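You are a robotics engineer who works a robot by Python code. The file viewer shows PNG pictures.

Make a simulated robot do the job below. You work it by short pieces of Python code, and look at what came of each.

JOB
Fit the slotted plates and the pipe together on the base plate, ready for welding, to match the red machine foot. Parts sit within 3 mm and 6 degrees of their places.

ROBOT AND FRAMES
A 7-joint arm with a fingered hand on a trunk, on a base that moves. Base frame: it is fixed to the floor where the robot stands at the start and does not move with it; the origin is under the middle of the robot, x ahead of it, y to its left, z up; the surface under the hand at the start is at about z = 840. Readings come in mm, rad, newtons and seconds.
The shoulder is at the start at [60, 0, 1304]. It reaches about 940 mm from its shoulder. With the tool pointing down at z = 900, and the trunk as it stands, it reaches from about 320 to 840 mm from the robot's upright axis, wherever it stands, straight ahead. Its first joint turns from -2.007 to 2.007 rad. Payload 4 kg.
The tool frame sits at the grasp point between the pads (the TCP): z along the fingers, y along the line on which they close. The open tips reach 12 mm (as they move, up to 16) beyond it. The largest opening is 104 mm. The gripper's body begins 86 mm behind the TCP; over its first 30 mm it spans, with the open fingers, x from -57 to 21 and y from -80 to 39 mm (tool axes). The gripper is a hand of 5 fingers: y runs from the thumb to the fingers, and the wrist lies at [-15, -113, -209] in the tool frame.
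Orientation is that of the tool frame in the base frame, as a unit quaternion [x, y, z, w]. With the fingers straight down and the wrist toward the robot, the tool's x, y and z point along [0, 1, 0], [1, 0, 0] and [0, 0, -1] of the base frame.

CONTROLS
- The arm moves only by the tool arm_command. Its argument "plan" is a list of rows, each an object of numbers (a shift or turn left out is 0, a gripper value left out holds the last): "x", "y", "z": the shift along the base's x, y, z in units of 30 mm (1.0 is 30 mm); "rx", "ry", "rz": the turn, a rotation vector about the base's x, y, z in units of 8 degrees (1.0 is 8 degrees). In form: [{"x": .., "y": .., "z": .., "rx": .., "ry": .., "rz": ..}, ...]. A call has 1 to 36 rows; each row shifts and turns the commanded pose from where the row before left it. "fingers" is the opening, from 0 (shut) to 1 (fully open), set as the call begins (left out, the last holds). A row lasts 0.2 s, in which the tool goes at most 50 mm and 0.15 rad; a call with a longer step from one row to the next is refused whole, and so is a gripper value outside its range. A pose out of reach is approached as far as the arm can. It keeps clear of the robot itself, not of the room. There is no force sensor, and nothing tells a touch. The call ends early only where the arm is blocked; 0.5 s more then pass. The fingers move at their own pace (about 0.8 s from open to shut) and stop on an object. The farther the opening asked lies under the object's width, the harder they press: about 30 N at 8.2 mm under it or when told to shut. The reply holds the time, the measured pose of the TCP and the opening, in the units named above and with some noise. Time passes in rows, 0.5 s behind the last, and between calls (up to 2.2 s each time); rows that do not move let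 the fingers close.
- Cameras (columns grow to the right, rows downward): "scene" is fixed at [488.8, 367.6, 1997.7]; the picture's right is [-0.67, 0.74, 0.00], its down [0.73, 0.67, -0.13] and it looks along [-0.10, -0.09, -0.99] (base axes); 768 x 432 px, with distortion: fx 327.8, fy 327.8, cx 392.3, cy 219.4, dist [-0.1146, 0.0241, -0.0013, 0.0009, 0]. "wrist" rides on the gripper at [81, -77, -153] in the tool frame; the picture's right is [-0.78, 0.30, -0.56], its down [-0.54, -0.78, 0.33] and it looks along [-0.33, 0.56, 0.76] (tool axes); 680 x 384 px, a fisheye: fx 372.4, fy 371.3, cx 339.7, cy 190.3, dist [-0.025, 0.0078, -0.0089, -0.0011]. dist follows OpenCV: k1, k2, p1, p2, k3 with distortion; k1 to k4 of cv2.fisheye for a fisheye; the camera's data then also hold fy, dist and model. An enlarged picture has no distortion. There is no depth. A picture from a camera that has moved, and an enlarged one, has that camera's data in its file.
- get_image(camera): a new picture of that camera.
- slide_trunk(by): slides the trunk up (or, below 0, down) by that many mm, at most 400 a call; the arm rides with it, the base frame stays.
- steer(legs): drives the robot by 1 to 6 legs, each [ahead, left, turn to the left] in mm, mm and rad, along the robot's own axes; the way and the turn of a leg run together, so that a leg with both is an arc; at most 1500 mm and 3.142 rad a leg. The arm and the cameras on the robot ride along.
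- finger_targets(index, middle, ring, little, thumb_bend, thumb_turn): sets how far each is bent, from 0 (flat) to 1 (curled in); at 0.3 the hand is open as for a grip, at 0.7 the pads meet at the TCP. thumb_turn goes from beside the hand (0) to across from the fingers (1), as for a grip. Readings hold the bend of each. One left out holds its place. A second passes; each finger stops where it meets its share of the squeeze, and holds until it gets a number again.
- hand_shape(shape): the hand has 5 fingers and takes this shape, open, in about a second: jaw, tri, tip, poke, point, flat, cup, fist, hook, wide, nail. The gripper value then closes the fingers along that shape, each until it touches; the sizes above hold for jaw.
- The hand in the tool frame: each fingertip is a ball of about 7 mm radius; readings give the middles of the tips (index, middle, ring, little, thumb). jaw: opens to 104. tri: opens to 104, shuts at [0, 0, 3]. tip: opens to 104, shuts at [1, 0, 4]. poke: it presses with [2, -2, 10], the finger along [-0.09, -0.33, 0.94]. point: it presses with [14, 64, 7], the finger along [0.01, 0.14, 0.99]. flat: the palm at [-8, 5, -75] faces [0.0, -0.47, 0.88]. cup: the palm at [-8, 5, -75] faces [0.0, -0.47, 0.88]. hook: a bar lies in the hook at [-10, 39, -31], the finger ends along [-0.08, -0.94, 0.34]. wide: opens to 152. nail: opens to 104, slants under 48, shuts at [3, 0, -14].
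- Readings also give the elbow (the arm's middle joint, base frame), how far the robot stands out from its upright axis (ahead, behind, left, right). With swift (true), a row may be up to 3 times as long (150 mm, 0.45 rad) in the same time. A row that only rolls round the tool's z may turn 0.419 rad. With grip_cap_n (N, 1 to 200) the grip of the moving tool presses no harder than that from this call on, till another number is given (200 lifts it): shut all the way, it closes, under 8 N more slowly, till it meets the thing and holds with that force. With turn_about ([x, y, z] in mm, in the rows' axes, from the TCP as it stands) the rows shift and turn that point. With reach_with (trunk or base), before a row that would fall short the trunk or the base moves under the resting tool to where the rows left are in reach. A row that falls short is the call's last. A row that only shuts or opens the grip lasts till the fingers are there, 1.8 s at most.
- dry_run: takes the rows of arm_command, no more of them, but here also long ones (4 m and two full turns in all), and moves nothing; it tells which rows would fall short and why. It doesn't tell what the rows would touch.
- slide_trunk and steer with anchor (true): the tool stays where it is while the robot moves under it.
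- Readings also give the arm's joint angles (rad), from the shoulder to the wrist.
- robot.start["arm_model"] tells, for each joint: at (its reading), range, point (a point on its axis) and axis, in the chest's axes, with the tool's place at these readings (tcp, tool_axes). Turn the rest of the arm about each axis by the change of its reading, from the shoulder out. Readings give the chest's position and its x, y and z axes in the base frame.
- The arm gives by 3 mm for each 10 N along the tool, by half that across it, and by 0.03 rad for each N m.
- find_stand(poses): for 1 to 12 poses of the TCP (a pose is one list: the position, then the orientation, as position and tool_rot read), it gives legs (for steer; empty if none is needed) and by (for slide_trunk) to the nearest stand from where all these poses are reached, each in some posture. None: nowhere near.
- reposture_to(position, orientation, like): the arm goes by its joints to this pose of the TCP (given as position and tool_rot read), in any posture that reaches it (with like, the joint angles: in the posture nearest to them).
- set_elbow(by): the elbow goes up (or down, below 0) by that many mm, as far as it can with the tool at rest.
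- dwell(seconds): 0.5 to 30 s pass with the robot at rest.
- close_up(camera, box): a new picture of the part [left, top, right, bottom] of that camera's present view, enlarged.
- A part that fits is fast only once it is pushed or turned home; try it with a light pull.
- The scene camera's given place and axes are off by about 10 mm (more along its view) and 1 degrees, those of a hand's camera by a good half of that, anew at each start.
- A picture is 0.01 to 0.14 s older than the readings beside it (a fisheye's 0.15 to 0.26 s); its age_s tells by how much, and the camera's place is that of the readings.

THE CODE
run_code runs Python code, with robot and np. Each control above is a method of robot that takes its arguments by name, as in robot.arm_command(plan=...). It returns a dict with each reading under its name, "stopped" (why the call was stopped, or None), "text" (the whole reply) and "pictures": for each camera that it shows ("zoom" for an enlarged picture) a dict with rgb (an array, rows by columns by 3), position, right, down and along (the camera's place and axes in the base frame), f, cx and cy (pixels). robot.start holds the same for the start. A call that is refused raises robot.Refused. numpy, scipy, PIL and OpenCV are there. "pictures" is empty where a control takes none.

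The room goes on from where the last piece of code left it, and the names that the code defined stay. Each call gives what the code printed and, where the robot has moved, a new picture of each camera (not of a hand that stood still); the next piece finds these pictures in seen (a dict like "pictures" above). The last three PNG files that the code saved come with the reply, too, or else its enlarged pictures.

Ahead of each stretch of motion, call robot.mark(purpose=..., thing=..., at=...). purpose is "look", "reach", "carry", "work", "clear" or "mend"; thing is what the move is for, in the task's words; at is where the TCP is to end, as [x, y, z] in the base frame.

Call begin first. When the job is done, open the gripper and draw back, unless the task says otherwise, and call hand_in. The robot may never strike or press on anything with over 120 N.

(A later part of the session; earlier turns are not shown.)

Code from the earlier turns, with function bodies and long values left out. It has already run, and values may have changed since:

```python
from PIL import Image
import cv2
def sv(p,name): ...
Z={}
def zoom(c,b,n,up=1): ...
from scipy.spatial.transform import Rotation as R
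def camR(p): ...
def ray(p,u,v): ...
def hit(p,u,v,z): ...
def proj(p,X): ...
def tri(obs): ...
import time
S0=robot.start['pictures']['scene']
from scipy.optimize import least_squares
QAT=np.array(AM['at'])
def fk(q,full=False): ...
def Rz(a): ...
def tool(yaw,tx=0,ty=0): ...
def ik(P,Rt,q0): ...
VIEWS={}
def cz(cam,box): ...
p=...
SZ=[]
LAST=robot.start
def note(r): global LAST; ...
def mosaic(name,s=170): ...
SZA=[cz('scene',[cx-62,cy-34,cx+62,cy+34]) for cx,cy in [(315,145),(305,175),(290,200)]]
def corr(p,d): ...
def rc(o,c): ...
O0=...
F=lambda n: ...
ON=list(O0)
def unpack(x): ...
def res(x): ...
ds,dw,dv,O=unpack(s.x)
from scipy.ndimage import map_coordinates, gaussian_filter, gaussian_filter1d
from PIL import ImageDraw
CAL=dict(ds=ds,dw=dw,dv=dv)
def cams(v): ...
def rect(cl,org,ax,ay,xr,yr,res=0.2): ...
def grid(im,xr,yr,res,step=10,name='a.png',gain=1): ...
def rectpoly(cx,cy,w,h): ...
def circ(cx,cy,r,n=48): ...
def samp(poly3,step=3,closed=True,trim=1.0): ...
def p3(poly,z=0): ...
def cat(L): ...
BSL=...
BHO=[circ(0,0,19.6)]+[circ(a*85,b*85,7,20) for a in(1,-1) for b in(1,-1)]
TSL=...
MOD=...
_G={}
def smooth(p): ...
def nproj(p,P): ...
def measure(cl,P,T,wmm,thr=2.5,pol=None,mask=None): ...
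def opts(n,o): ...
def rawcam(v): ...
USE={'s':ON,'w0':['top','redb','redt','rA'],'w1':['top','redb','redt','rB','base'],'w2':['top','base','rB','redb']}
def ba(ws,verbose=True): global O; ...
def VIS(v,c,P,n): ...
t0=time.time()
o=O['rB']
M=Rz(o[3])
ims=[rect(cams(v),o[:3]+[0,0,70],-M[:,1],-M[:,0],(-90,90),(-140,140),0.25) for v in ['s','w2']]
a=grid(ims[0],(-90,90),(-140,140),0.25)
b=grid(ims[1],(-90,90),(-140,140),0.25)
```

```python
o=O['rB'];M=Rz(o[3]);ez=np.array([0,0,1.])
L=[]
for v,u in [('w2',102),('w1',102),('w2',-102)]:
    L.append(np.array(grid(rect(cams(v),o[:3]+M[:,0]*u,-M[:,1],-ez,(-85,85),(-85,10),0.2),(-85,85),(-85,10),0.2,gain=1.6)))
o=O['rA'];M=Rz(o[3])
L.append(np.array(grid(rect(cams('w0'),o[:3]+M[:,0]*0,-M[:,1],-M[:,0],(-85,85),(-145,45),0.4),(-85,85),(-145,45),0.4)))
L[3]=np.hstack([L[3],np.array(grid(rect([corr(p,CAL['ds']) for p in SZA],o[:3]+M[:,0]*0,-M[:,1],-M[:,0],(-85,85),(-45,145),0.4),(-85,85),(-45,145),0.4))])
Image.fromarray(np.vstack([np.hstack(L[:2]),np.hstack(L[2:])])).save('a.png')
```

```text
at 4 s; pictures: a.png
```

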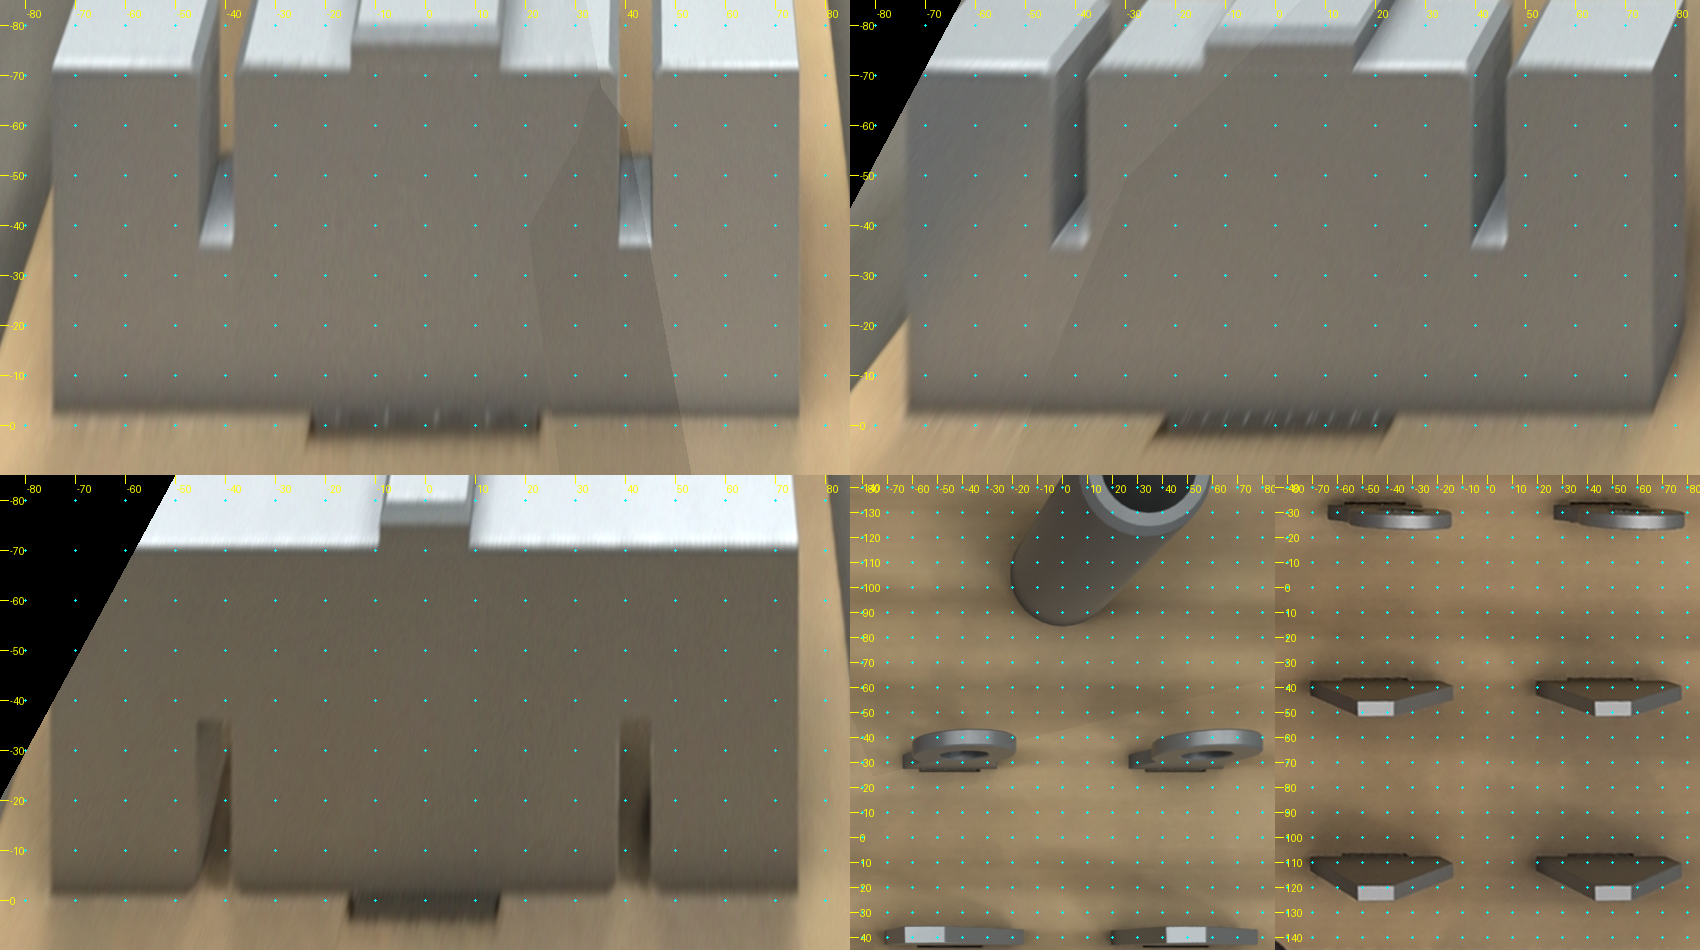

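```python
o=O['rA'];M=Rz(o[3]);SA=[corr(p,CAL['ds']) for p in SZA]
L=[]
for cl,u in [(SA,-102),(SA,-32),(cams('w0'),32),(SA,38)]:
    L.append(np.array(grid(rect(cl,o[:3]+M[:,0]*u,-M[:,1],-ez,(-85,85),(-85,10),0.2),(-85,85),(-85,10),0.2,gain=1.6)))
Image.fromarray(np.vstack([np.hstack(L[:2]),np.hstack(L[2:])])).save('a.png')
o=O['redt'];M=Rz(o[3]);ob=O['redb']
L=[]
for cl,org,ax in [(cams('w0'),o[:3]+M[:,0]*59,-M[:,1]),(cams('w1'),o[:3]+M[:,0]*59,-M[:,1]),(cams('w0'),ob[:3]-M[:,0]*3-M[:,1]*60,-M[:,1]),(cams('w0'),ob[:3]-M[:,1]*3-M[:,0]*60,-M[:,0])]:
    L.append(np.array(grid(rect(cl,org,ax,-ez,(-70,70),(-85,10),0.2),(-70,70),(-85,10),0.2,gain=1.6)))
Image.fromarray(np.vstack([np.hstack(L[:2]),np.hstack(L[2:])])).save('b.png')
zoom('wrist',[235,250,400,384],'wred2',1.7)
```

```text
wred2 1346.9 434.9 -173.1 (680, 680, 3)
at 4 s; pictures: a.png, b.png, wred2.png
```

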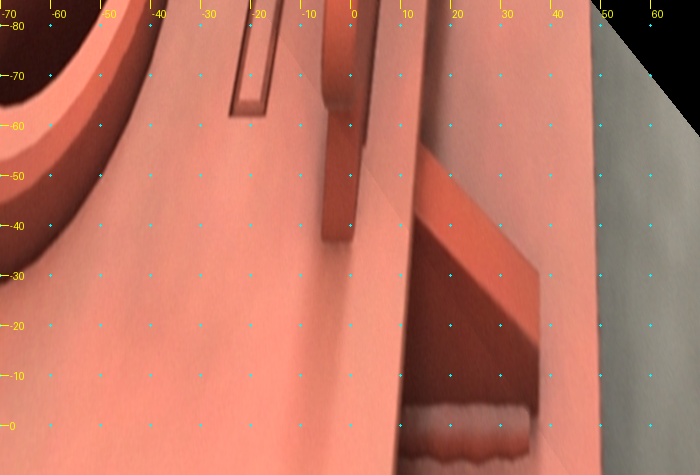

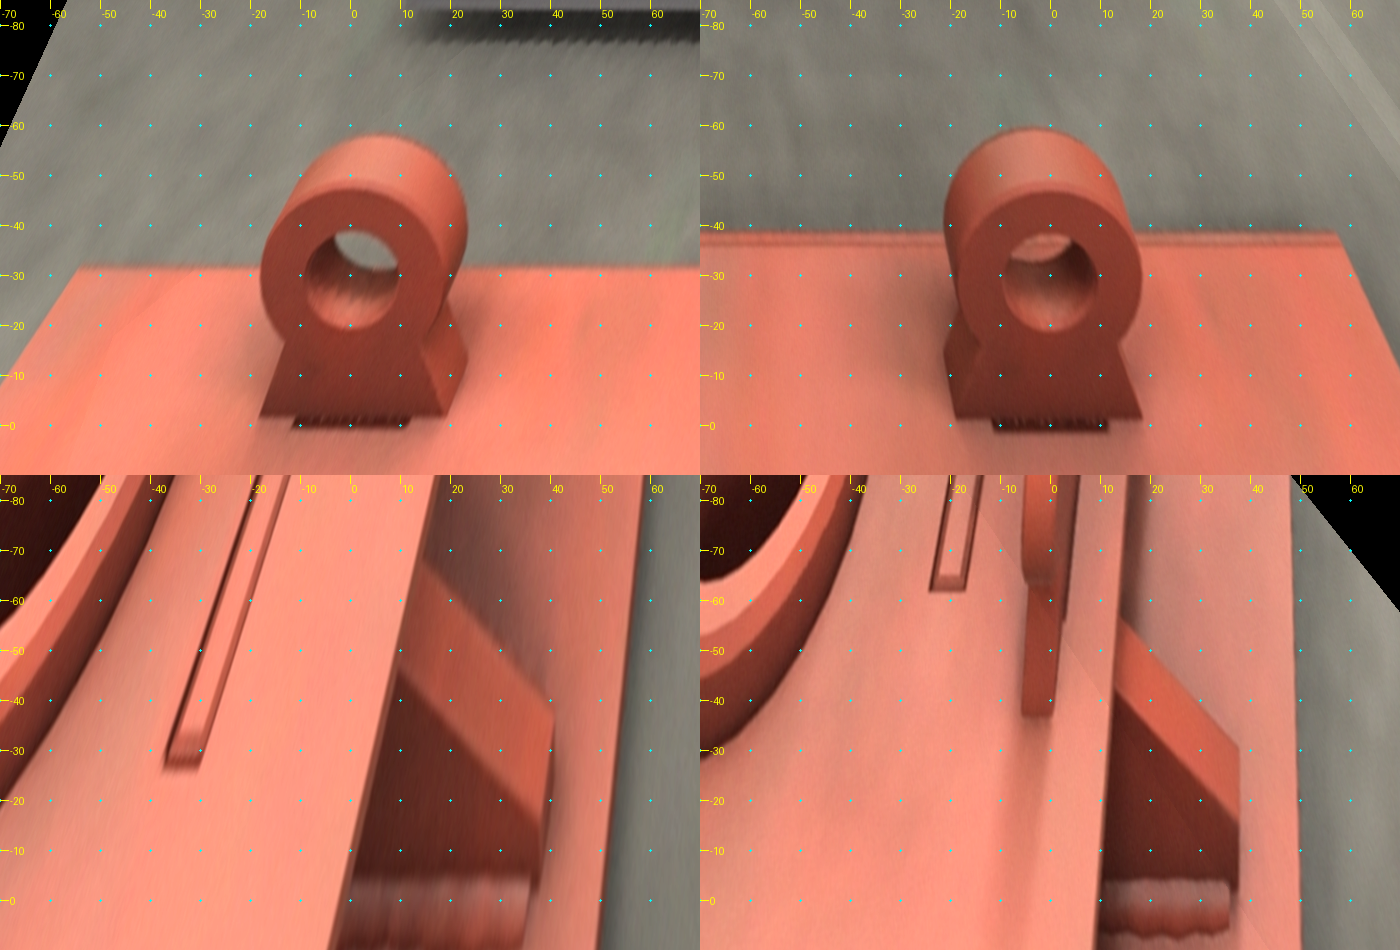

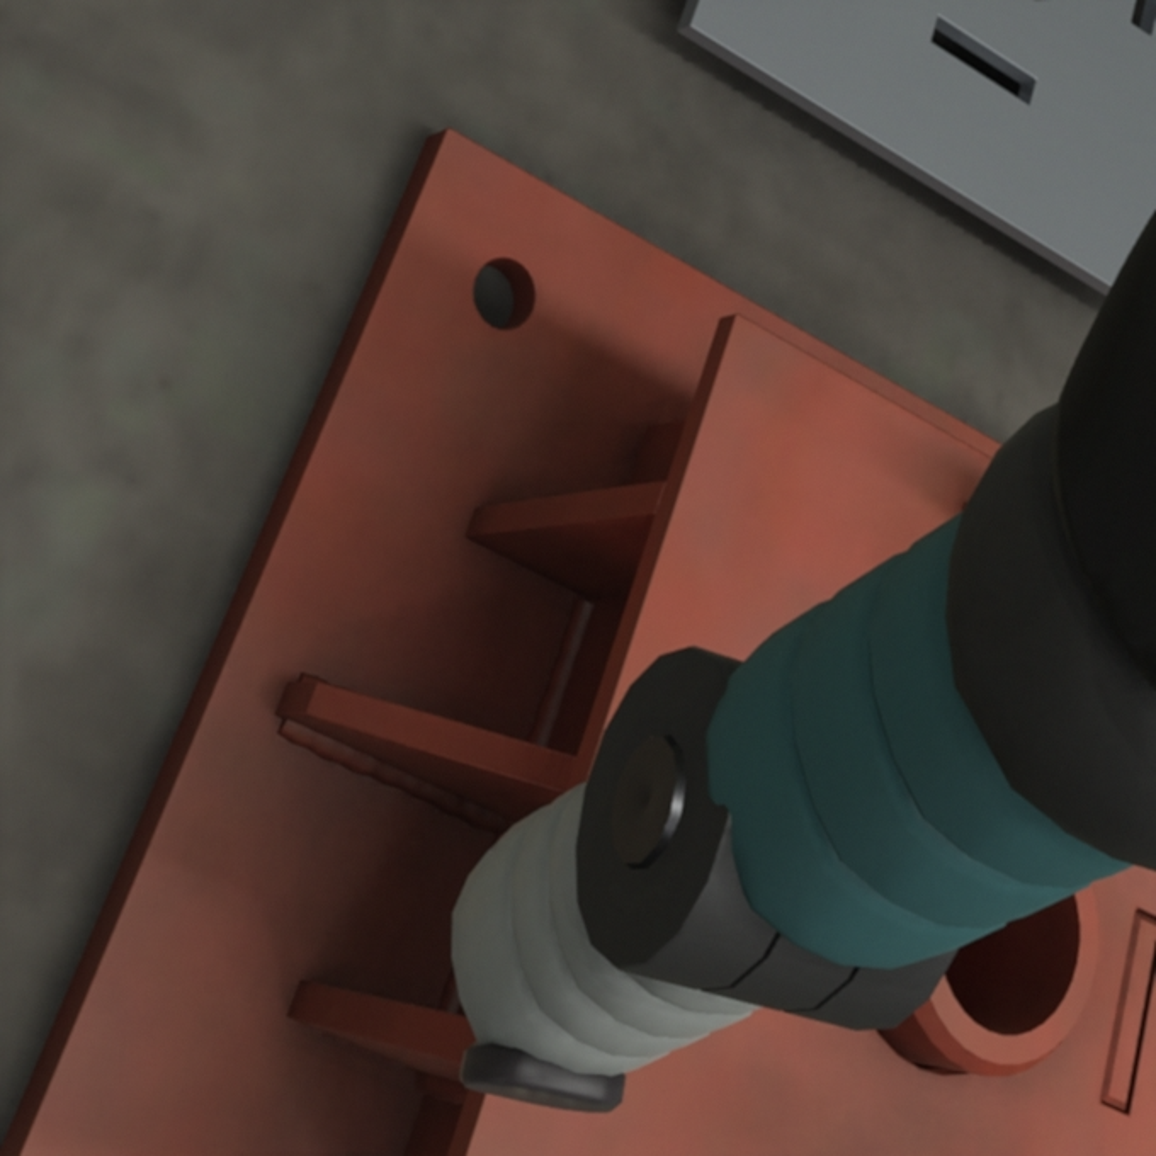

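```python
def grid(im,xr,yr,res,step=10,name=None,gain=1):
    im=Image.fromarray(np.clip(im*float(gain),0,255).astype(np.uint8)); d=ImageDraw.Draw(im)
    for x in np.arange(np.ceil(xr[0]/step)*step,xr[1],step):
        u=(x-xr[0])/res; d.line([u,0,u,8],fill='yellow'); d.text((u+2,8),'%g'%x,fill='yellow')
        for y in np.arange(np.ceil(yr[0]/step)*step,yr[1],step):
            v=(y-yr[0])/res; d.ellipse([u-1,v-1,u+1,v+1],fill='cyan')
    for y in np.arange(np.ceil(yr[0]/step)*step,yr[1],step):
        v=(y-yr[0])/res; d.line([0,v,8,v],fill='yellow'); d.text((10,v-5),'%g'%y,fill='yellow')
    if name: im.save(name)
    return np.array(im)
o=O['rA'];M=Rz(o[3])
L=[grid(rect(cl,o[:3]+M[:,0]*u,-M[:,1],-ez,(-85,85),(-70,10),0.2),(-85,85),(-70,10),0.2,gain=1.6) for cl,u in [(SA,-102),(SA,-32)]]
L+=[np.hstack([grid(rect(cl,o[:3]+M[:,0]*105+ez*h,-M[:,1],-M[:,0],(-42.5,42.5),(-40,40),0.2),(-42.5,42.5),(-40,40),0.2) for cl in (SA,cams('w0'))]) for h in (80,90)]
Image.fromarray(np.vstack([np.hstack(L[:2]),np.hstack(L[2:])])).save('a.png')
print(tri([(corr(Z['rA6'],CAL['ds']),507/2,687/2),(corr(corr(Z['wA'],CAL['dw']),CAL['dv']['w0']),757/1.5,149/1.5)]))
print(tri([(corr(Z['red6'],CAL['ds']),716/2,403/2),(corr(corr(Z['wred'],CAL['dw']),CAL['dv']['w0']),171,246)]))
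```

```text
(array([572. , -73.7, 955.8]), [0.1, 0.1])
(array([460.06, 182.02, 949.37]), [0.2, 0.2])
at 4 s; pictures: a.png
```

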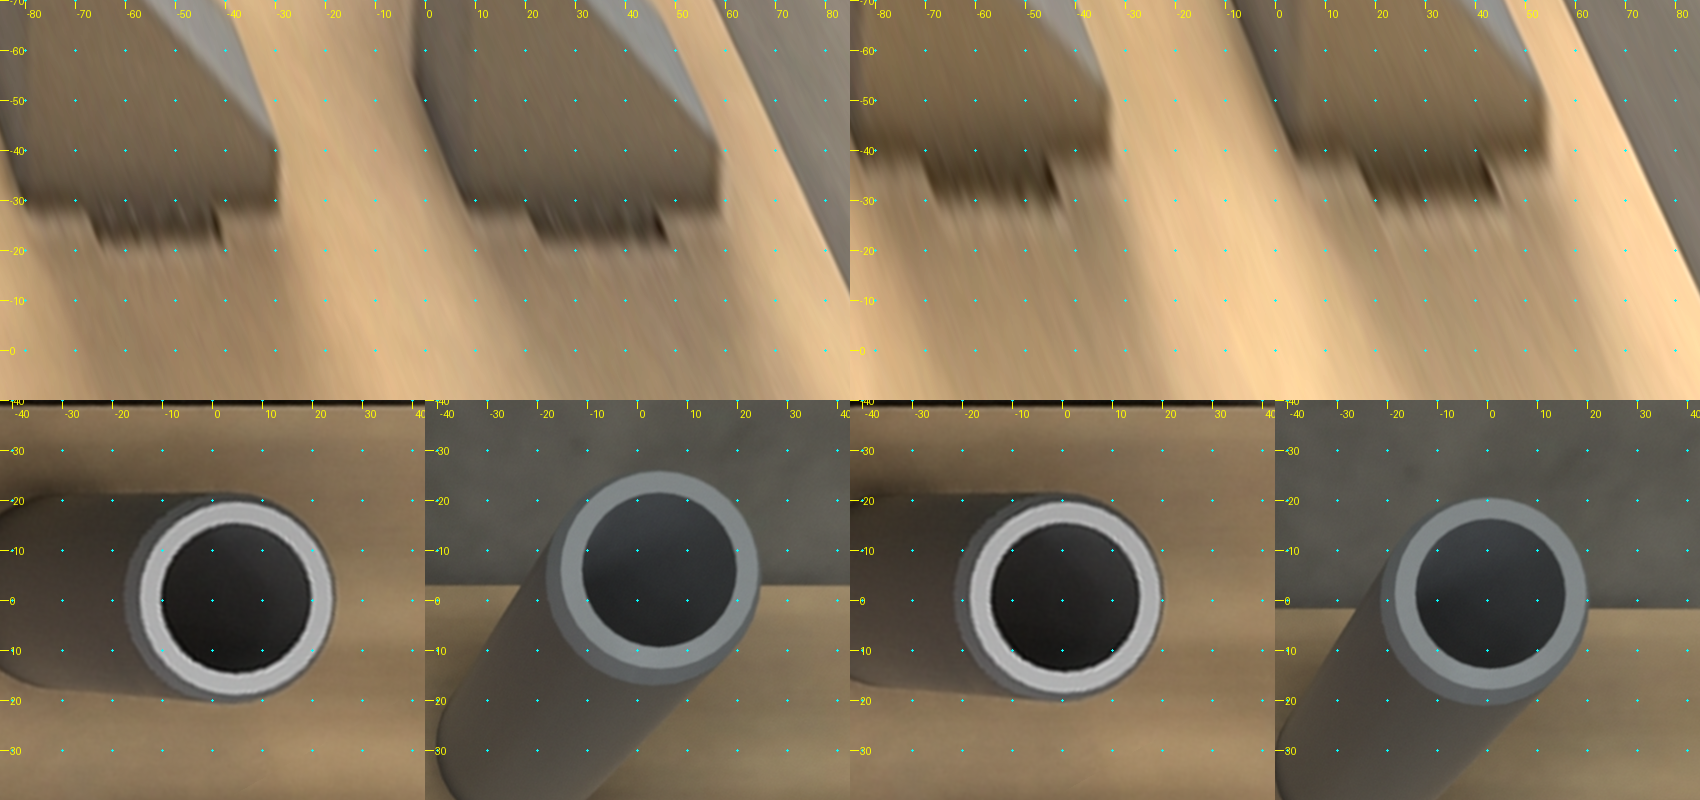

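```python
c=corr(Z['rbase'],CAL['ds'])
for z in (200,250,300):
    print(z,[hit(c,u/1.5,v/1.5,z)[:2].round(0).tolist() for u,v in [(665,407),(500,262),(772,293),(865,480),(245,270),(850,240),(415,88)]])
TY=12.76; MT=Rz(TY)
def uvw(P): return MT.T@np.array(P,float)
def xyz(P): return MT@np.array(P,float)
c=corr(S0,CAL['ds'])
for uv in [(258,87),(555,251),(463,414),(172,236)]: print(uvw(hit(c,*uv,846)))
for n in O: print(n,uvw(O[n][:3]))
print(uvw([-46,330,0]))
T=[('R',761,430,886,0),('L',761,560,886,0),('F',826,495,886,90),('N',696,495,886,90),('G1 0',326,-145,894,0),('G2 0',326,-235,894,0),('G3 180',396,-150,894,-180),('G4 180',396,-240,894,-180),('G1 180',326,-150,894,-180),('G2 180',326,-240,894,-180),('pipe',541,-198,945,-60),('top',716,73,866,0),('top-90',716,73,866,-90),('B1',331,383,930,0),('B2',401,383,930,0),('B1 180',331,383,930,180)]
for st in [(140,330,0,1304),(130,300,0,1250)]:
    print(st)
    for n,u,v,z,yaw in T:
        Rb=Rz(st[2]); P=Rb.T@np.array([u-st[0],v-st[1],z-st[3]]); 
        q0=QAT.copy(); az=np.degrees(np.arctan2(P[1],P[0])); q0[0]=-np.radians(az)
        for f in np.linspace(0,1,6): q,e=ik(P,Rb.T@tool(az+(yaw-az)*f),q0); q0=q
        print('  ',n,round(e,1),q)
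```

```text
200 [[-55.0, 80.0], [-56.0, -110.0], [-192.0, 81.0], [-122.0, 249.0], [97.0, -268.0], [-273.0, 99.0], [-122.0, -271.0]]
250 [[-40.0, 88.0], [-41.0, -97.0], [-173.0, 89.0], [-105.0, 252.0], [108.0, -251.0], [-252.0, 107.0], [-106.0, -254.0]]
300 [[-25.0, 96.0], [-26.0, -84.0], [-154.0, 97.0], [-88.0, 255.0], [119.0, -233.0], [-231.0, 114.0], [-89.0, -236.0]]
[ 251.98 -555.19  846.  ]
[254.61 738.74 846.  ]
[921.06 722.44 846.  ]
[ 916.6  -529.64  846.  ]
base [761.38 495.25 857.71]
top [716.55  72.68 869.66]
redb [488.97  75.39 857.7 ]
redt [489.19  75.48 934.14]
rA [ 435.89 -197.95  865.73]
rB [436.24 383.36 866.04]
[ 28.02 332.01   0.  ]
(140, 330, 0, 1304)
   R 0.0 [-0.55  1.32 -0.49  1.54 -0.49 -0.31  1.07]
   L 0.0 [-0.78  1.36 -0.49  1.38 -0.5  -0.07  1.3 ]
   F 0.0 [-0.2   1.66 -0.45  0.51 -1.91 -1.18  1.19]
   N 0.0 [-0.5   1.44 -0.64  1.31 -1.48 -1.17  0.7 ]
   G1 0 0.0 [ 1.12  1.38 -0.62  1.43 -1.52 -1.18  0.59]
   G2 0 0.0 [ 1.28  1.48 -0.55  1.01 -1.71 -1.17  0.86]
   G3 180 0.0 [ 0.58  1.52 -0.77  1.11  0.35  1.09  2.06]
   G4 180 0.0 [ 0.9   1.61 -0.51  0.62 -0.02  1.3   2.17]
   G1 180 0.0 [ 0.61  1.5  -0.81  1.28  0.4   0.94  1.93]
   G2 180 0.0 [ 0.91  1.54 -0.6   0.85  0.06  1.12  2.06]
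   pipe 0.0 [ 0.84  1.18 -0.26  1.4  -1.09 -0.14  1.31]
   top 0.0 [ 0.3   1.38 -0.42  1.39 -1.1  -0.63  0.97]
   top-90 0.0 [-0.12  1.5  -0.65  1.24  0.01  0.46  1.61]
   B1 0.0 [-1.36  1.57 -0.06  2.65  0.59 -1.28  1.13]
   B2 0.0 [-0.63  1.33 -0.11  2.59  0.26 -1.32  0.49]
   B1 180 0.0 [-1.37  1.67 -0.98  2.24 -1.63 -1.58 -0.89]
(130, 300, 0, 1250)
   R 0.0 [-0.58  1.18 -0.45  1.56 -0.65 -0.19  1.2 ]
   L 0.0 [-0.72  1.22 -0.35  1.36 -0.81  0.08  1.48]
   F 0.0 [ 0.14  1.76  1.37  0.53 -0.83  1.13 -1.41]
   N 0.0 [-0.5   1.29 -0.56  1.33 -1.63 -1.11  0.81]
   G1 0 0.0 [ 1.08  1.19 -0.59  1.62 -1.58 -1.15  0.57]
   G2 0 0.0 [ 1.23  1.28 -0.51  1.24 -1.77 -1.15  0.82]
   G3 180 0.0 [ 0.48  1.38 -0.78  1.29  0.32  1.09  2.05]
   G4 180 0.0 [ 0.8   1.42 -0.53  0.89  0.    1.25  2.15]
   G1 180 0.0 [ 0.51  1.36 -0.83  1.45  0.37  0.94  1.91]
   G2 180 0.0 [ 0.81  1.38 -0.63  1.08  0.07  1.09  2.04]
   pipe 0.0 [ 0.79  1.01 -0.24  1.53 -1.21 -0.1   1.43]
   top 0.0 [ 0.25  1.22 -0.39  1.51 -1.15 -0.57  1.01]
   top-90 0.0 [-0.16  1.35 -0.61  1.32 -0.1   0.53  1.67]
   B1 29.1 [-1.94  1.25 -0.37  2.65  0.56 -0.57  1.34]
   B2 4.9 [-1.72  1.44 -0.75  2.65 -0.14 -0.88  1.68]
   B1 180 0.0 [-1.43  1.51 -1.11  2.27 -1.79 -1.62 -0.79]
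at 4 s; pictures: none, as the robot has not moved
```

```python
robot.mark(purpose='reach',thing='gusset plate',at=[551,391,1128])
r=note(robot.hand_shape(shape='tri')); print(r['fingertips'],r['bend'])
r=note(robot.steer(legs=[[125,-10,0]])); print(r['text'])
v=mosaic('w3')
```

```text
t 4.7 pos [429.4, 363.1, 1128.1] q [0.627, 0.779, -0.002, 0.001] grip 102.1 stopped None
[[8.2, 58.0, 2.8], [-8.7, 58.8, 3.7], [-24.7, -6.8, -49.3], [-36.5, -7.9, -56.6], [-0.1, -58.7, 2.1]] [0.31, 0.3, 0.92, 0.93, 0.3, 0.97]
t 6.4 pos [555.2, 380.2, 1127.3] q [0.627, 0.779, -0.002, 0.0] grip 102.1 stopped None
t: 6.4
position: [555.2, 380.2, 1127.3]
tool_rot: [0.627, 0.779, -0.002, 0.0]
grip_width: 102.1
shape: tri
bend: [0.31, 0.3, 0.95, 0.96, 0.3, 0.97]
fingertips: [[8.2, 58.0, 2.8], [-8.7, 58.8, 3.7], [-25.4, -7.1, -55.0], [-35.1, -7.8, -62.0], [-0.1, -60.4, 1.9]]
joint angles: [-0.052, 0.372, -0.37, 2.225, -1.323, -0.29, 1.154]
elbow: [260.8, 392.1, 1628.7]
trunk travel left (down, up): [-884.0, 106.0]
robot x, y, heading: [75.4, 345.8, 0.22]
stands out: [547.0, 276.0, 276.0, 276.0]
chest position: [81.0, 347.9, 1304.0]
chest axes: [[0.9763, 0.2162, -0.0015], [-0.2162, 0.9763, -0.0005], [0.0014, 0.0008, 1.0]]
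at 6 s; pictures: scene, wrist, 094_zoom.png, 095_zoom.png, 096_zoom.png
```

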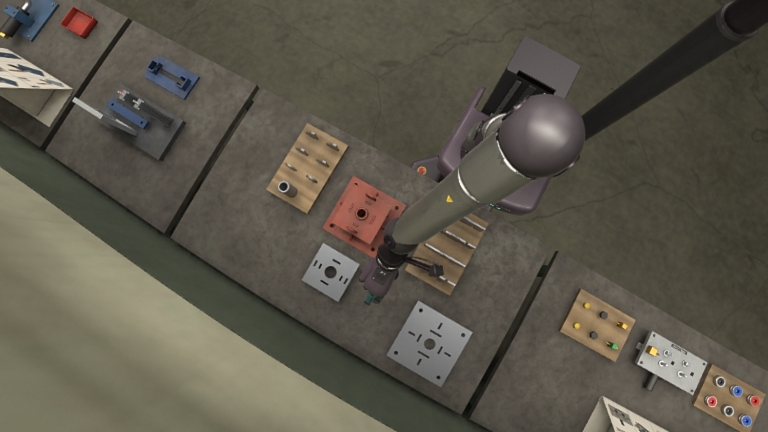

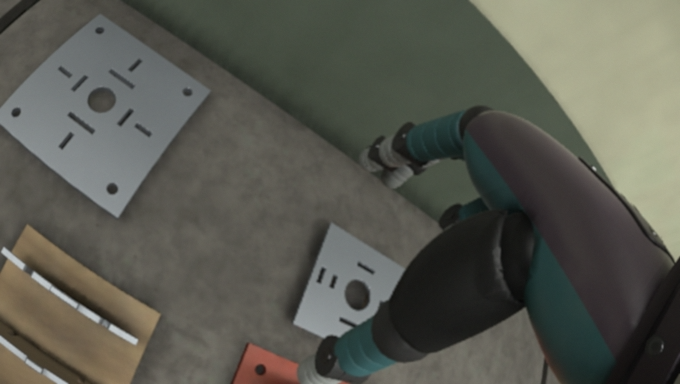

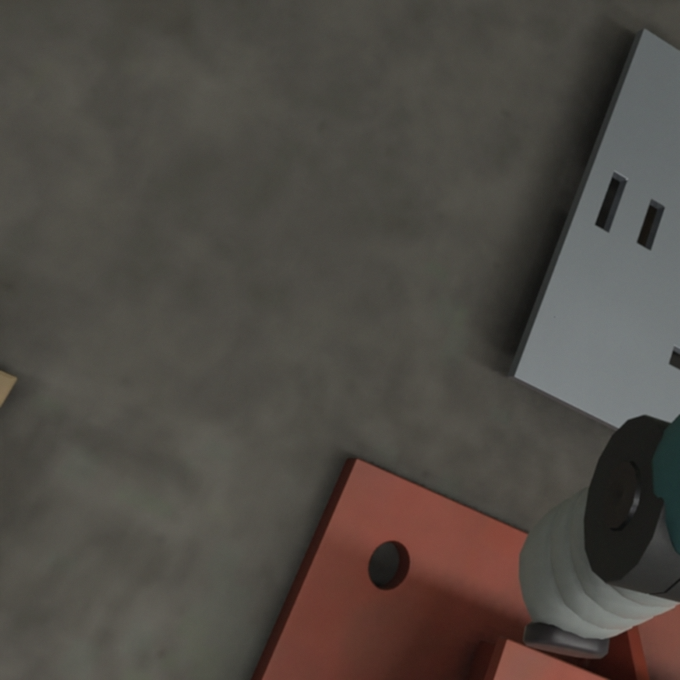

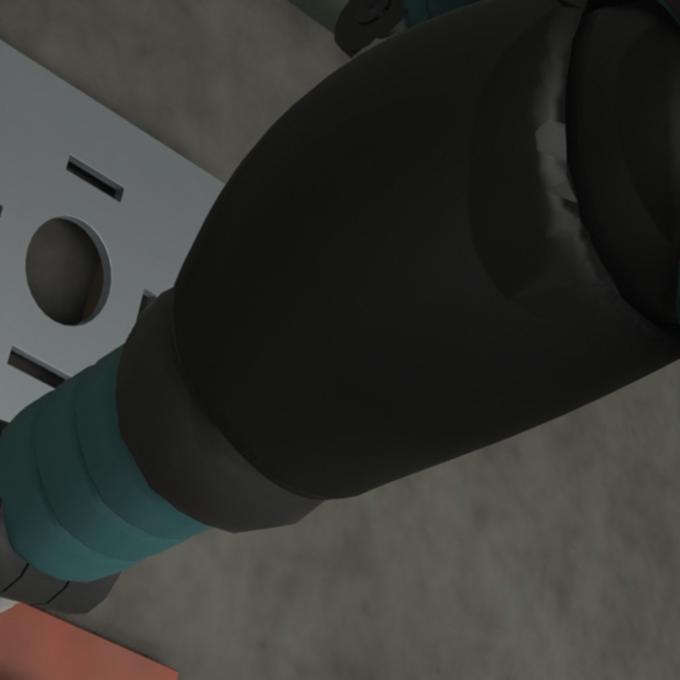

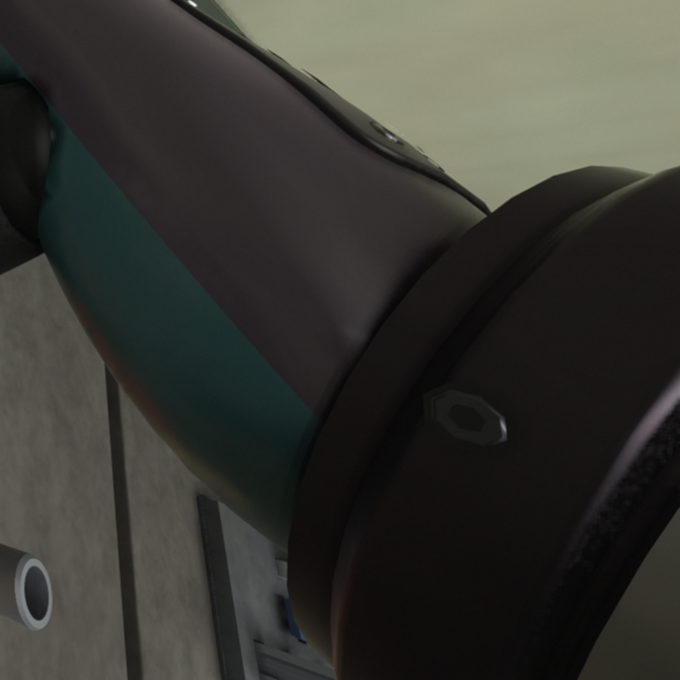

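```python
from scipy.spatial.transform import Slerp
def Rt(yaw,tx=0,ty=0): return tool(TY+yaw,tx,ty)
def meas(r=None):
    r=r or LAST; return np.array(r['position'],float),R.from_quat(r['tool_rot']).as_matrix()
def ypr(Rm,near=0):
    yaw=np.degrees(np.arctan2(Rm[1,1],Rm[0,1]))-TY; yaw=(yaw-near+180)%360-180+near
    rv=np.degrees(R.from_matrix(Rt(yaw).T@Rm).as_rotvec()); return np.array([yaw-rv[2],rv[0],rv[1]])
CMD=dict(p=uvw(meas()[0]),a=ypr(meas()[1]))   # commanded pose in table axes
print(CMD)
def path(wps,vmax=40,amax=7.5,blend=40,ramp=2.5,endv=None):
    """wps: list of (uvz, angles). Rounded corners, eased ends."""
    K=[np.r_[CMD['p'],CMD['a']]]+[np.r_[np.array(p,float),np.array(a,float)] for p,a in wps]
    D=[K[0]]
    for i in range(1,len(K)-1):
        a,b,c=K[i-1],K[i],K[i+1];l1=np.linalg.norm((b-a)[:3])+1e-6;l2=np.linalg.norm((c-b)[:3])+1e-6
        bl=blend[i-1] if np.ndim(blend) else blend
        s=b+(a-b)*min(.5,bl/l1);e=b+(c-b)*min(.5,bl/l2)
        D+=[(1-t)**2*s+2*t*(1-t)*b+t*t*e for t in np.linspace(0,1,12)]
    D.append(K[-1]);D=np.array(D);d=np.diff(D,axis=0)
    c=np.r_[0,np.cumsum(np.maximum(np.linalg.norm(d[:,:3],axis=1)/vmax,np.linalg.norm(d[:,3:],axis=1)/amax)+1e-9)]
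    n=1
    while True:
        w=np.minimum(1,np.minimum((np.arange(n)+.7)/ramp,(n-np.arange(n)-.3)/ramp))
        if w.sum()>=c[-1]: break
        n+=1
    s=np.cumsum(w)/w.sum()*c[-1]
    return np.array([np.interp(s,c,D[:,j]) for j in range(6)]).T
def rows(Q):
    out=[];prev=np.r_[CMD['p'],CMD['a']]
    for q in Q:
        d=xyz(q[:3]-prev[:3])/30; rv=np.degrees(R.from_matrix(Rt(*q[3:])@Rt(*prev[3:]).T).as_rotvec())/8
        out.append(dict(zip(['x','y','z','rx','ry','rz'],[float(round(v,5)) for v in np.r_[d,rv]])));prev=q
    return out
def run(Q,dry=False,**kw):
    global LAST
    rw=rows(Q)
    if dry: print(len(rw),robot.dry_run(plan=rw[:36])['text']); return
    for i in range(0,len(rw),36):
        r=robot.arm_command(plan=rw[i:i+36],**kw); LAST=r
        CMD['p'],CMD['a']=Q[:i+36][-1][:3].copy(),Q[:i+36][-1][3:].copy()
        if r['stopped']: print('STOPPED',r['text']); break
    st(); return r
def st():
    p,m=meas(); print('t',LAST['t'],'cmd',CMD['p'],CMD['a'],'meas-cmd',uvw(p)-CMD['p'],ypr(m,CMD['a'][0])-CMD['a'],'grip',LAST['grip_width'],'q',LAST['joint angles'],'chest z',LAST['chest position'][2])
def go(wps,dry=False,fingers=None,cap=None,**kw):
    k={}
    if fingers is not None:k['fingers']=float(fingers)
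    if cap is not None:k['grip_cap_n']=cap
    return run(path(wps,**kw),dry,**k)
RA=uvw(O['rA'][:3]); G3=RA+[-40,45,0]
W=[([520,0,1090],[-110,0,0]),(G3+[0,7,120],[-180,0,0]),(G3+[0,7,80],[-180,0,0])]
go(W,dry=True,blend=[150,40])
```

```text
{'p': array([ 625.46,  248.18, 1127.3 ]), 'a': array([-0.42,  0.18, -0.14])}
27 every row is in reach
fingertips at the last pose, as now bent (base frame): [[362.0, -76.0, 944.0], [357.0, -60.0, 943.0], [418.0, -29.0, 1002.0], [416.0, -19.0, 1009.0], [475.0, -42.0, 945.0]]
at 6 s; pictures: scene, wrist
```

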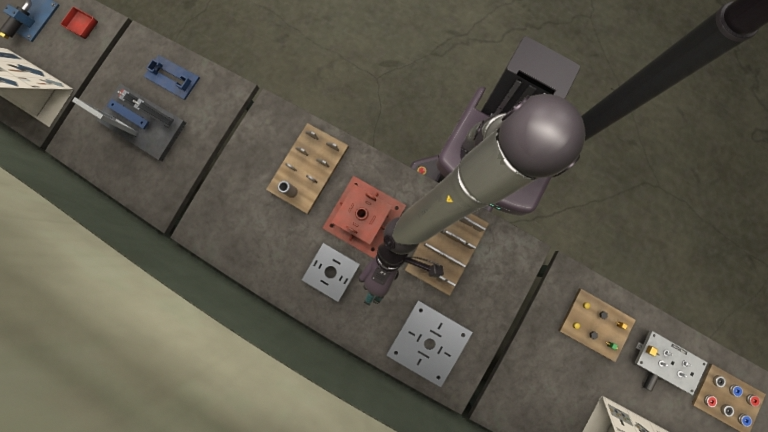

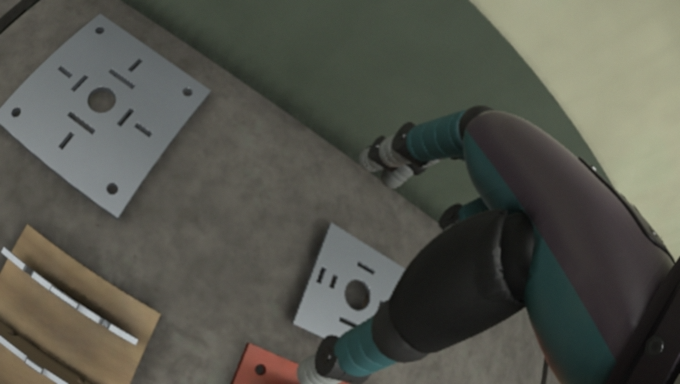

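```python
robot.mark(purpose='reach',thing='gusset plate',at=xyz(G3+[0,7,29]).tolist())
r=go(W,fingers=0.3,blend=[150,40]); print(r['fingertips'],r['bend'])
v=mosaic('w4')
zoom('wrist',[240,150,440,350],'a',1.7)
```

```text
t 12.9 cmd [ 395.89 -145.95  945.73] [-180.    0.    0.] meas-cmd [-1.26  1.    2.67] [ 0.31 -0.02  0.16] grip 31.0 q [0.522, 1.374, -0.791, 1.311, 0.316, 1.042, 1.998] chest z 1304.1
[[9.3, 22.5, 4.2], [-8.7, 22.2, 4.4], [-25.4, -7.1, -55.0], [-36.9, -8.5, -61.2], [0.1, -24.9, 3.2]] [0.58, 0.58, 0.95, 0.96, 0.57, 1.0]
a 1147.9 338.9 131.7 (680, 680, 3)
at 13 s; pictures: scene, wrist, a.png
```

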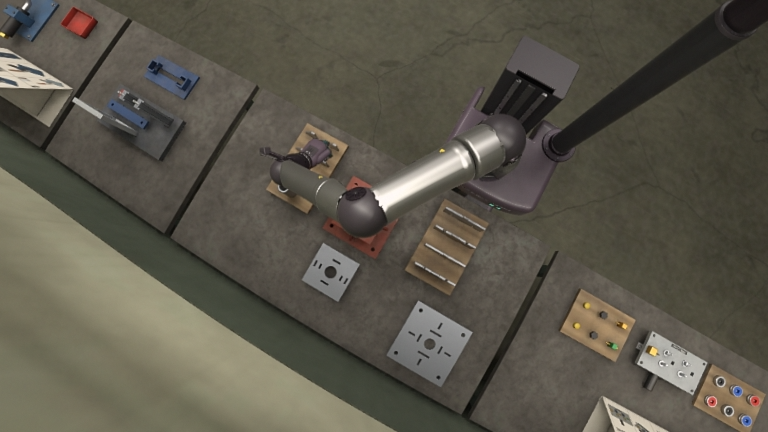

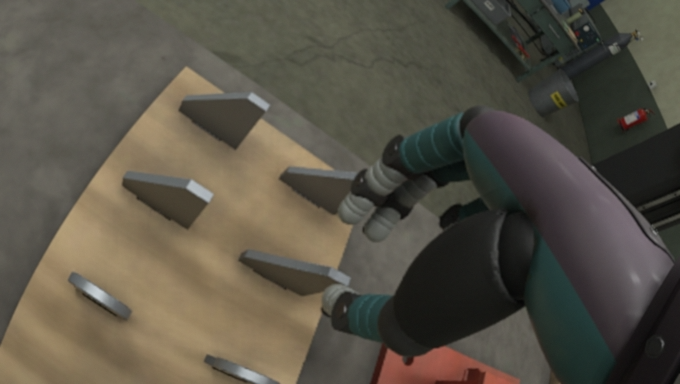

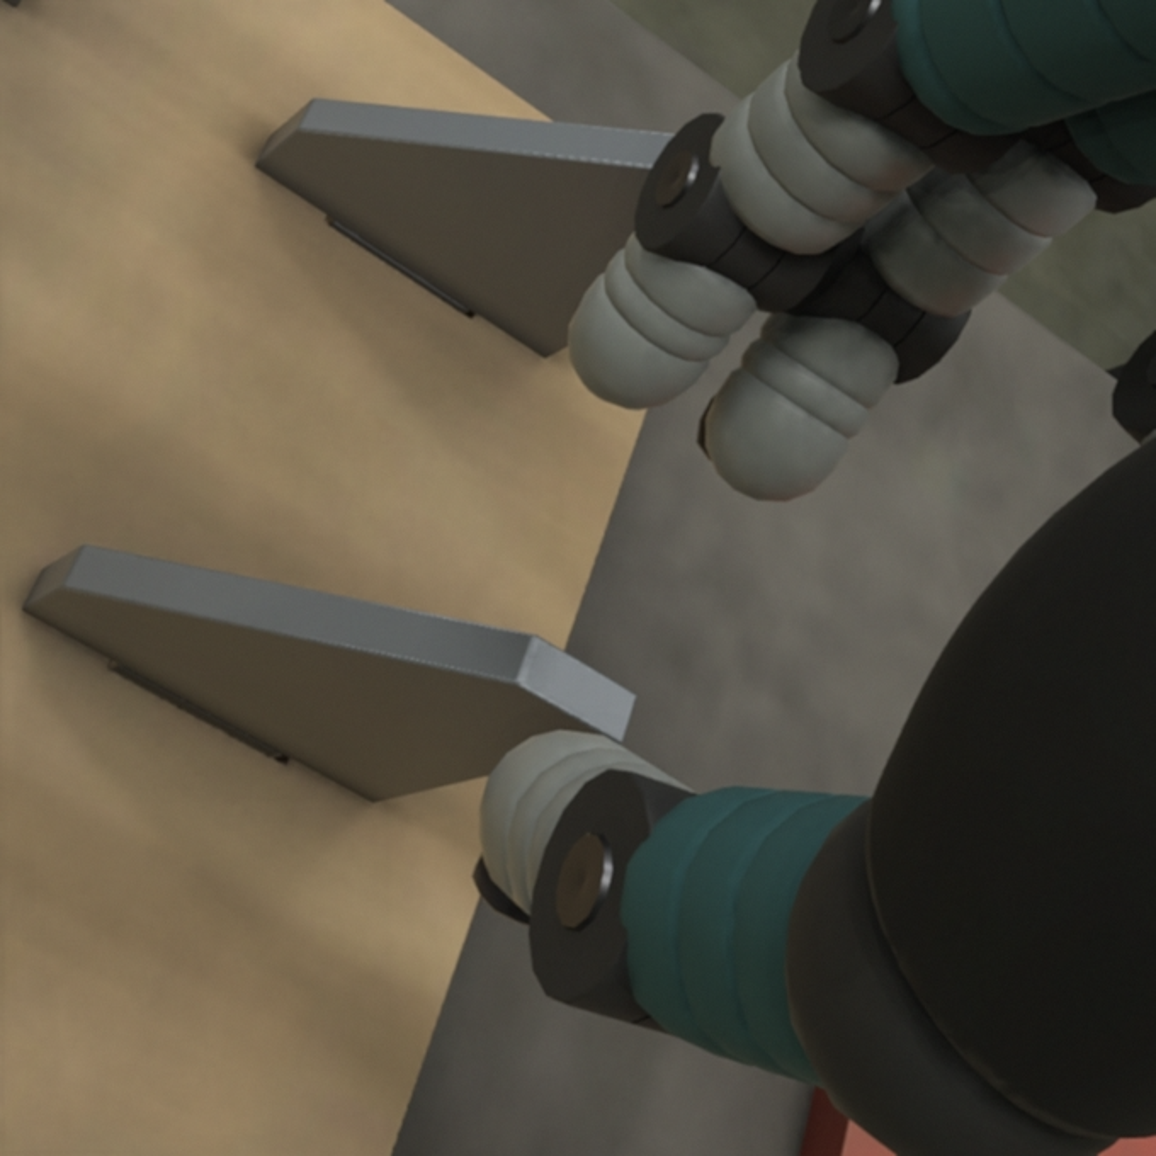

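```python
print(LAST['pictures']['wrist']['position'],LAST['pictures']['wrist']['along'].tolist(),LAST['pictures']['wrist']['age_s'])
for p in [v['full']]+v['z'][::3]+[Z['a'],seen['wrist']]: print(p['position'],p['along'].tolist(),p['age_s'])
a=LAST['pictures']['wrist']['rgb'].astype(np.float32).mean(2); 
for p in (v['full'],seen['wrist']):
    b=p['rgb'].astype(np.float32).mean(2); print(cv2.phaseCorrelate(a[50:350,50:300].copy(),b[50:350,50:300].copy()))
p,m=meas(); print(m.T@(LAST['pictures']['wrist']['position']-p), m.T@camR(LAST['pictures']['wrist']))
for n in VIEWS:
    p,m=meas(VIEWS[n]['r']); print(n,m.T@(VIEWS[n]['full']['position']-p), (m.T@camR(VIEWS[n]['full'])).round(4).ravel().tolist())
```

```text
Traceback (most recent call last):
  File "code23", line 1, in <module>
    print(LAST['pictures']['wrist']['position'],LAST['pictures']['wrist']['along'].tolist(),LAST['pictures']['wrist']['age_s'])
          ~~~~~~~~~~~~~~~~^^^^^^^^^
KeyError: 'wrist'
at 13 s; pictures: none, as the robot has not moved
```

```python
print(LAST['pictures'].keys())
p2=robot.get_image(camera='wrist')['pictures']['wrist']
for p in [v['full']]+v['z'][::3]+[Z['a'],seen['wrist'],p2]: print(p['position'],p['along'].tolist(),p['age_s'])
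a=v['full']['rgb'].astype(np.float32).mean(2); 
for p in (p2,seen['wrist']):
    b=p['rgb'].astype(np.float32).mean(2); print(cv2.phaseCorrelate(a[50:350,50:300].copy(),b[50:350,50:300].copy()))
for n in VIEWS:
    p,m=meas(VIEWS[n]['r']); print(n,m.T@(VIEWS[n]['full']['position']-p), (m.T@camR(VIEWS[n]['full'])).round(4).ravel().tolist())
```

```text
dict_keys([])
[ 511.2 -116.4 1101.1] [-0.6158, 0.1964, -0.763] 0.192
[ 511.2 -116.4 1101.1] [-0.6158, 0.1964, -0.763] 0.192
[ 511.2 -116.4 1101.1] [-0.6158, 0.1964, -0.763] 0.192
[ 511.2 -116.4 1101.1] [-0.6158, 0.1964, -0.763] 0.192
[ 511.2 -116.4 1101.1] [-0.6158, 0.1964, -0.763] 0.192
[ 511.2 -116.4 1101.1] [-0.6158, 0.1964, -0.763] 0.192
[ 511.2 -116.4 1101.1] [-0.6158, 0.1964, -0.763] 0.192
[ 511.2 -116.4 1101.1] [-0.6158, 0.1964, -0.763] 0.192
((-0.017858060966204903, -0.0006158458796505784), 1.0627016772460938)
((-0.013077914075509511, 0.010086886305771259), 1.0636944750976562)
w0 [  81.2  -75.8 -153.5] [-0.7761, -0.5349, -0.3341, 0.2967, -0.7771, 0.5551, -0.5565, 0.3317, 0.7618]
w1 [  80.22  -75.96 -152.69] [-0.7766, -0.5355, -0.3319, 0.2976, -0.7762, 0.5558, -0.5553, 0.3328, 0.7622]
w2 [  80.27  -76.66 -153.39] [-0.7771, -0.5355, -0.3306, 0.2974, -0.7755, 0.5569, -0.5546, 0.3345, 0.7619]
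w3 [  80.64  -76.52 -152.57] [-0.7764, -0.5356, -0.3323, 0.2975, -0.7762, 0.5559, -0.5557, 0.3328, 0.7619]
w4 [  82.35  -77.74 -152.49] [-0.7764, -0.5352, -0.3327, 0.2975, -0.7767, 0.5552, -0.5556, 0.3321, 0.7623]
at 13 s; pictures: none, as the robot has not moved
```

```python
from matplotlib.path import Path
```

```text
Traceback (most recent call last):
  File "code25", line 1, in <module>
    from matplotlib.path import Path
ModuleNotFoundError: No module named 'matplotlib'
at 13 s; pictures: none, as the robot has not moved
```

```python
def inpoly(poly,Q):
    x,y=Q[:,0],Q[:,1];ins=np.zeros(len(Q),bool);poly=np.asarray(poly,float)
    for (x1,y1),(x2,y2) in zip(poly,np.roll(poly,-1,0)):
        if y1!=y2: ins^=((y1>y)!=(y2>y))&(x<(x2-x1)*(y-y1)/(y2-y1)+x1)
    return ins
class Prism:
    """outline (a,h) extruded by t across y; frame x=a,y=thickness,z=h"""
    def __init__(s,poly,t=6,holes=(),step=2.5,skip=None):
        s.poly=np.array(poly,float);s.t=t;s.holes=[np.array(h) for h in holes];L=[]
        for q in [s.poly]+s.holes:
            for y in(-t/2,t/2): L.append(samp(np.c_[q[:,0],np.full(len(q),y),q[:,1]],step))
            for i,(a,h) in enumerate(q):
                d1=q[i]-q[i-1];d2=q[(i+1)%len(q)]-q[i]
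                if d1@d2/np.linalg.norm(d1)/np.linalg.norm(d2)<0.9: L.append(samp([[a,-t/2,h],[a,t/2,h]],1.5,False))
        s.P,s.T=cat(L)
        if skip is not None: k=~skip(s.P); s.P,s.T=s.P[k],s.T[k]
    def blocks(s,C,P):
        d=C-P;L=np.linalg.norm(d,axis=1);d=d/L[:,None];dy=np.where(abs(d[:,1])<1e-6,1e-6,d[:,1])
        t1=(-s.t/2+.02-P[:,1])/dy;t2=(s.t/2-.02-P[:,1])/dy;lo=np.maximum(np.minimum(t1,t2),0.4);hi=np.minimum(np.maximum(t1,t2),L);ok=hi>lo;B=np.zeros(len(P),bool)
        if not ok.any(): return B
        for f in (0,.03,.1,.25,.5,.75,1):
            Q=(P[ok]+d[ok]*(lo+(hi-lo)*f)[ok,None])[:,[0,2]];i=inpoly(s.poly,Q)
            for h in s.holes:i&=~inpoly(h,Q)
            B[ok]|=i
        return B
GUS=Prism([(-25,0),(-12,0),(-12,-10),(12,-10),(12,0),(25,0),(25,50),(11,50),(-25,14)],skip=lambda P:P[:,2]<-8)
def pose(p,yaw,tx=0,ty=0):
    T=np.eye(4);T[:3,:3]=Rz(yaw)@R.from_rotvec(np.radians([tx,ty,0])).as_matrix();T[:3,3]=p;return T
def app(T,P): return P@T[:3,:3].T+T[:3,3]
def inv(T): return np.linalg.inv(T)
def oT(n): return pose(O[n][:3],O[n][3])
HANDM={'open':[(295,384),(298,355),(330,332),(375,315),(390,280),(420,245),(465,215),(435,225),(435,205),(380,192),(358,160),(375,133),(410,122),(470,100),(680,100),(680,384)],
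 'o30':[(335,225),(335,195),(355,162),(385,130),(470,100),(680,100),(680,384),(560,384),(520,320),(440,350),(400,360),(330,335),(317,305),(325,282),(385,288),(400,262),(365,245)]}
KW=VIEWS['w0']['full']
def handfree(c,P,key):
    f=dict(KW);f.update({k:c[k] for k in('position','right','down','along')})
    z=(P-c['position'])@camR(c)[:,2]; uv=proj(f,P); return (z>10)&~inpoly(HANDM[key],uv)
def overlay(c,Pts,name=None,up=1.6,cols=('red','lime','cyan','yellow','magenta','orange'),rad=1):
    im=Image.fromarray(c['rgb']).resize((int(c['rgb'].shape[1]*up),int(c['rgb'].shape[0]*up)),Image.BICUBIC);d=ImageDraw.Draw(im)
    for P,col in zip(Pts,cols*4):
        if len(P)==0: continue
        for u,v in (proj(c,P)+.5)*up-.5: d.ellipse([u-rad,v-rad,u+rad,v+rad],fill=col)
    if name: im.save(name)
    return np.array(im)
HK=dict(w0='open',w1='open',w2='open',w3='open',w4='o30')
def VIS(v,c,P,n): return np.ones(len(P),bool) if v=='s' else handfree(c,P,HK[v])
USE['w3']=['base','top','rB','redb']
c=corr(Z['a'],CAL['dw'])
Ts=[oT('rA')@pose([u,vv,0],90) for u,vv in [(-40,45),(-110,45)]]
overlay(c,[app(T,GUS.P[~GUS.blocks(app(inv(T),c['position']),GUS.P)]) for T in Ts]+[opts('rA',O['rA'])[0]],'a.png')
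```

```text
at 13 s; pictures: a.png
```

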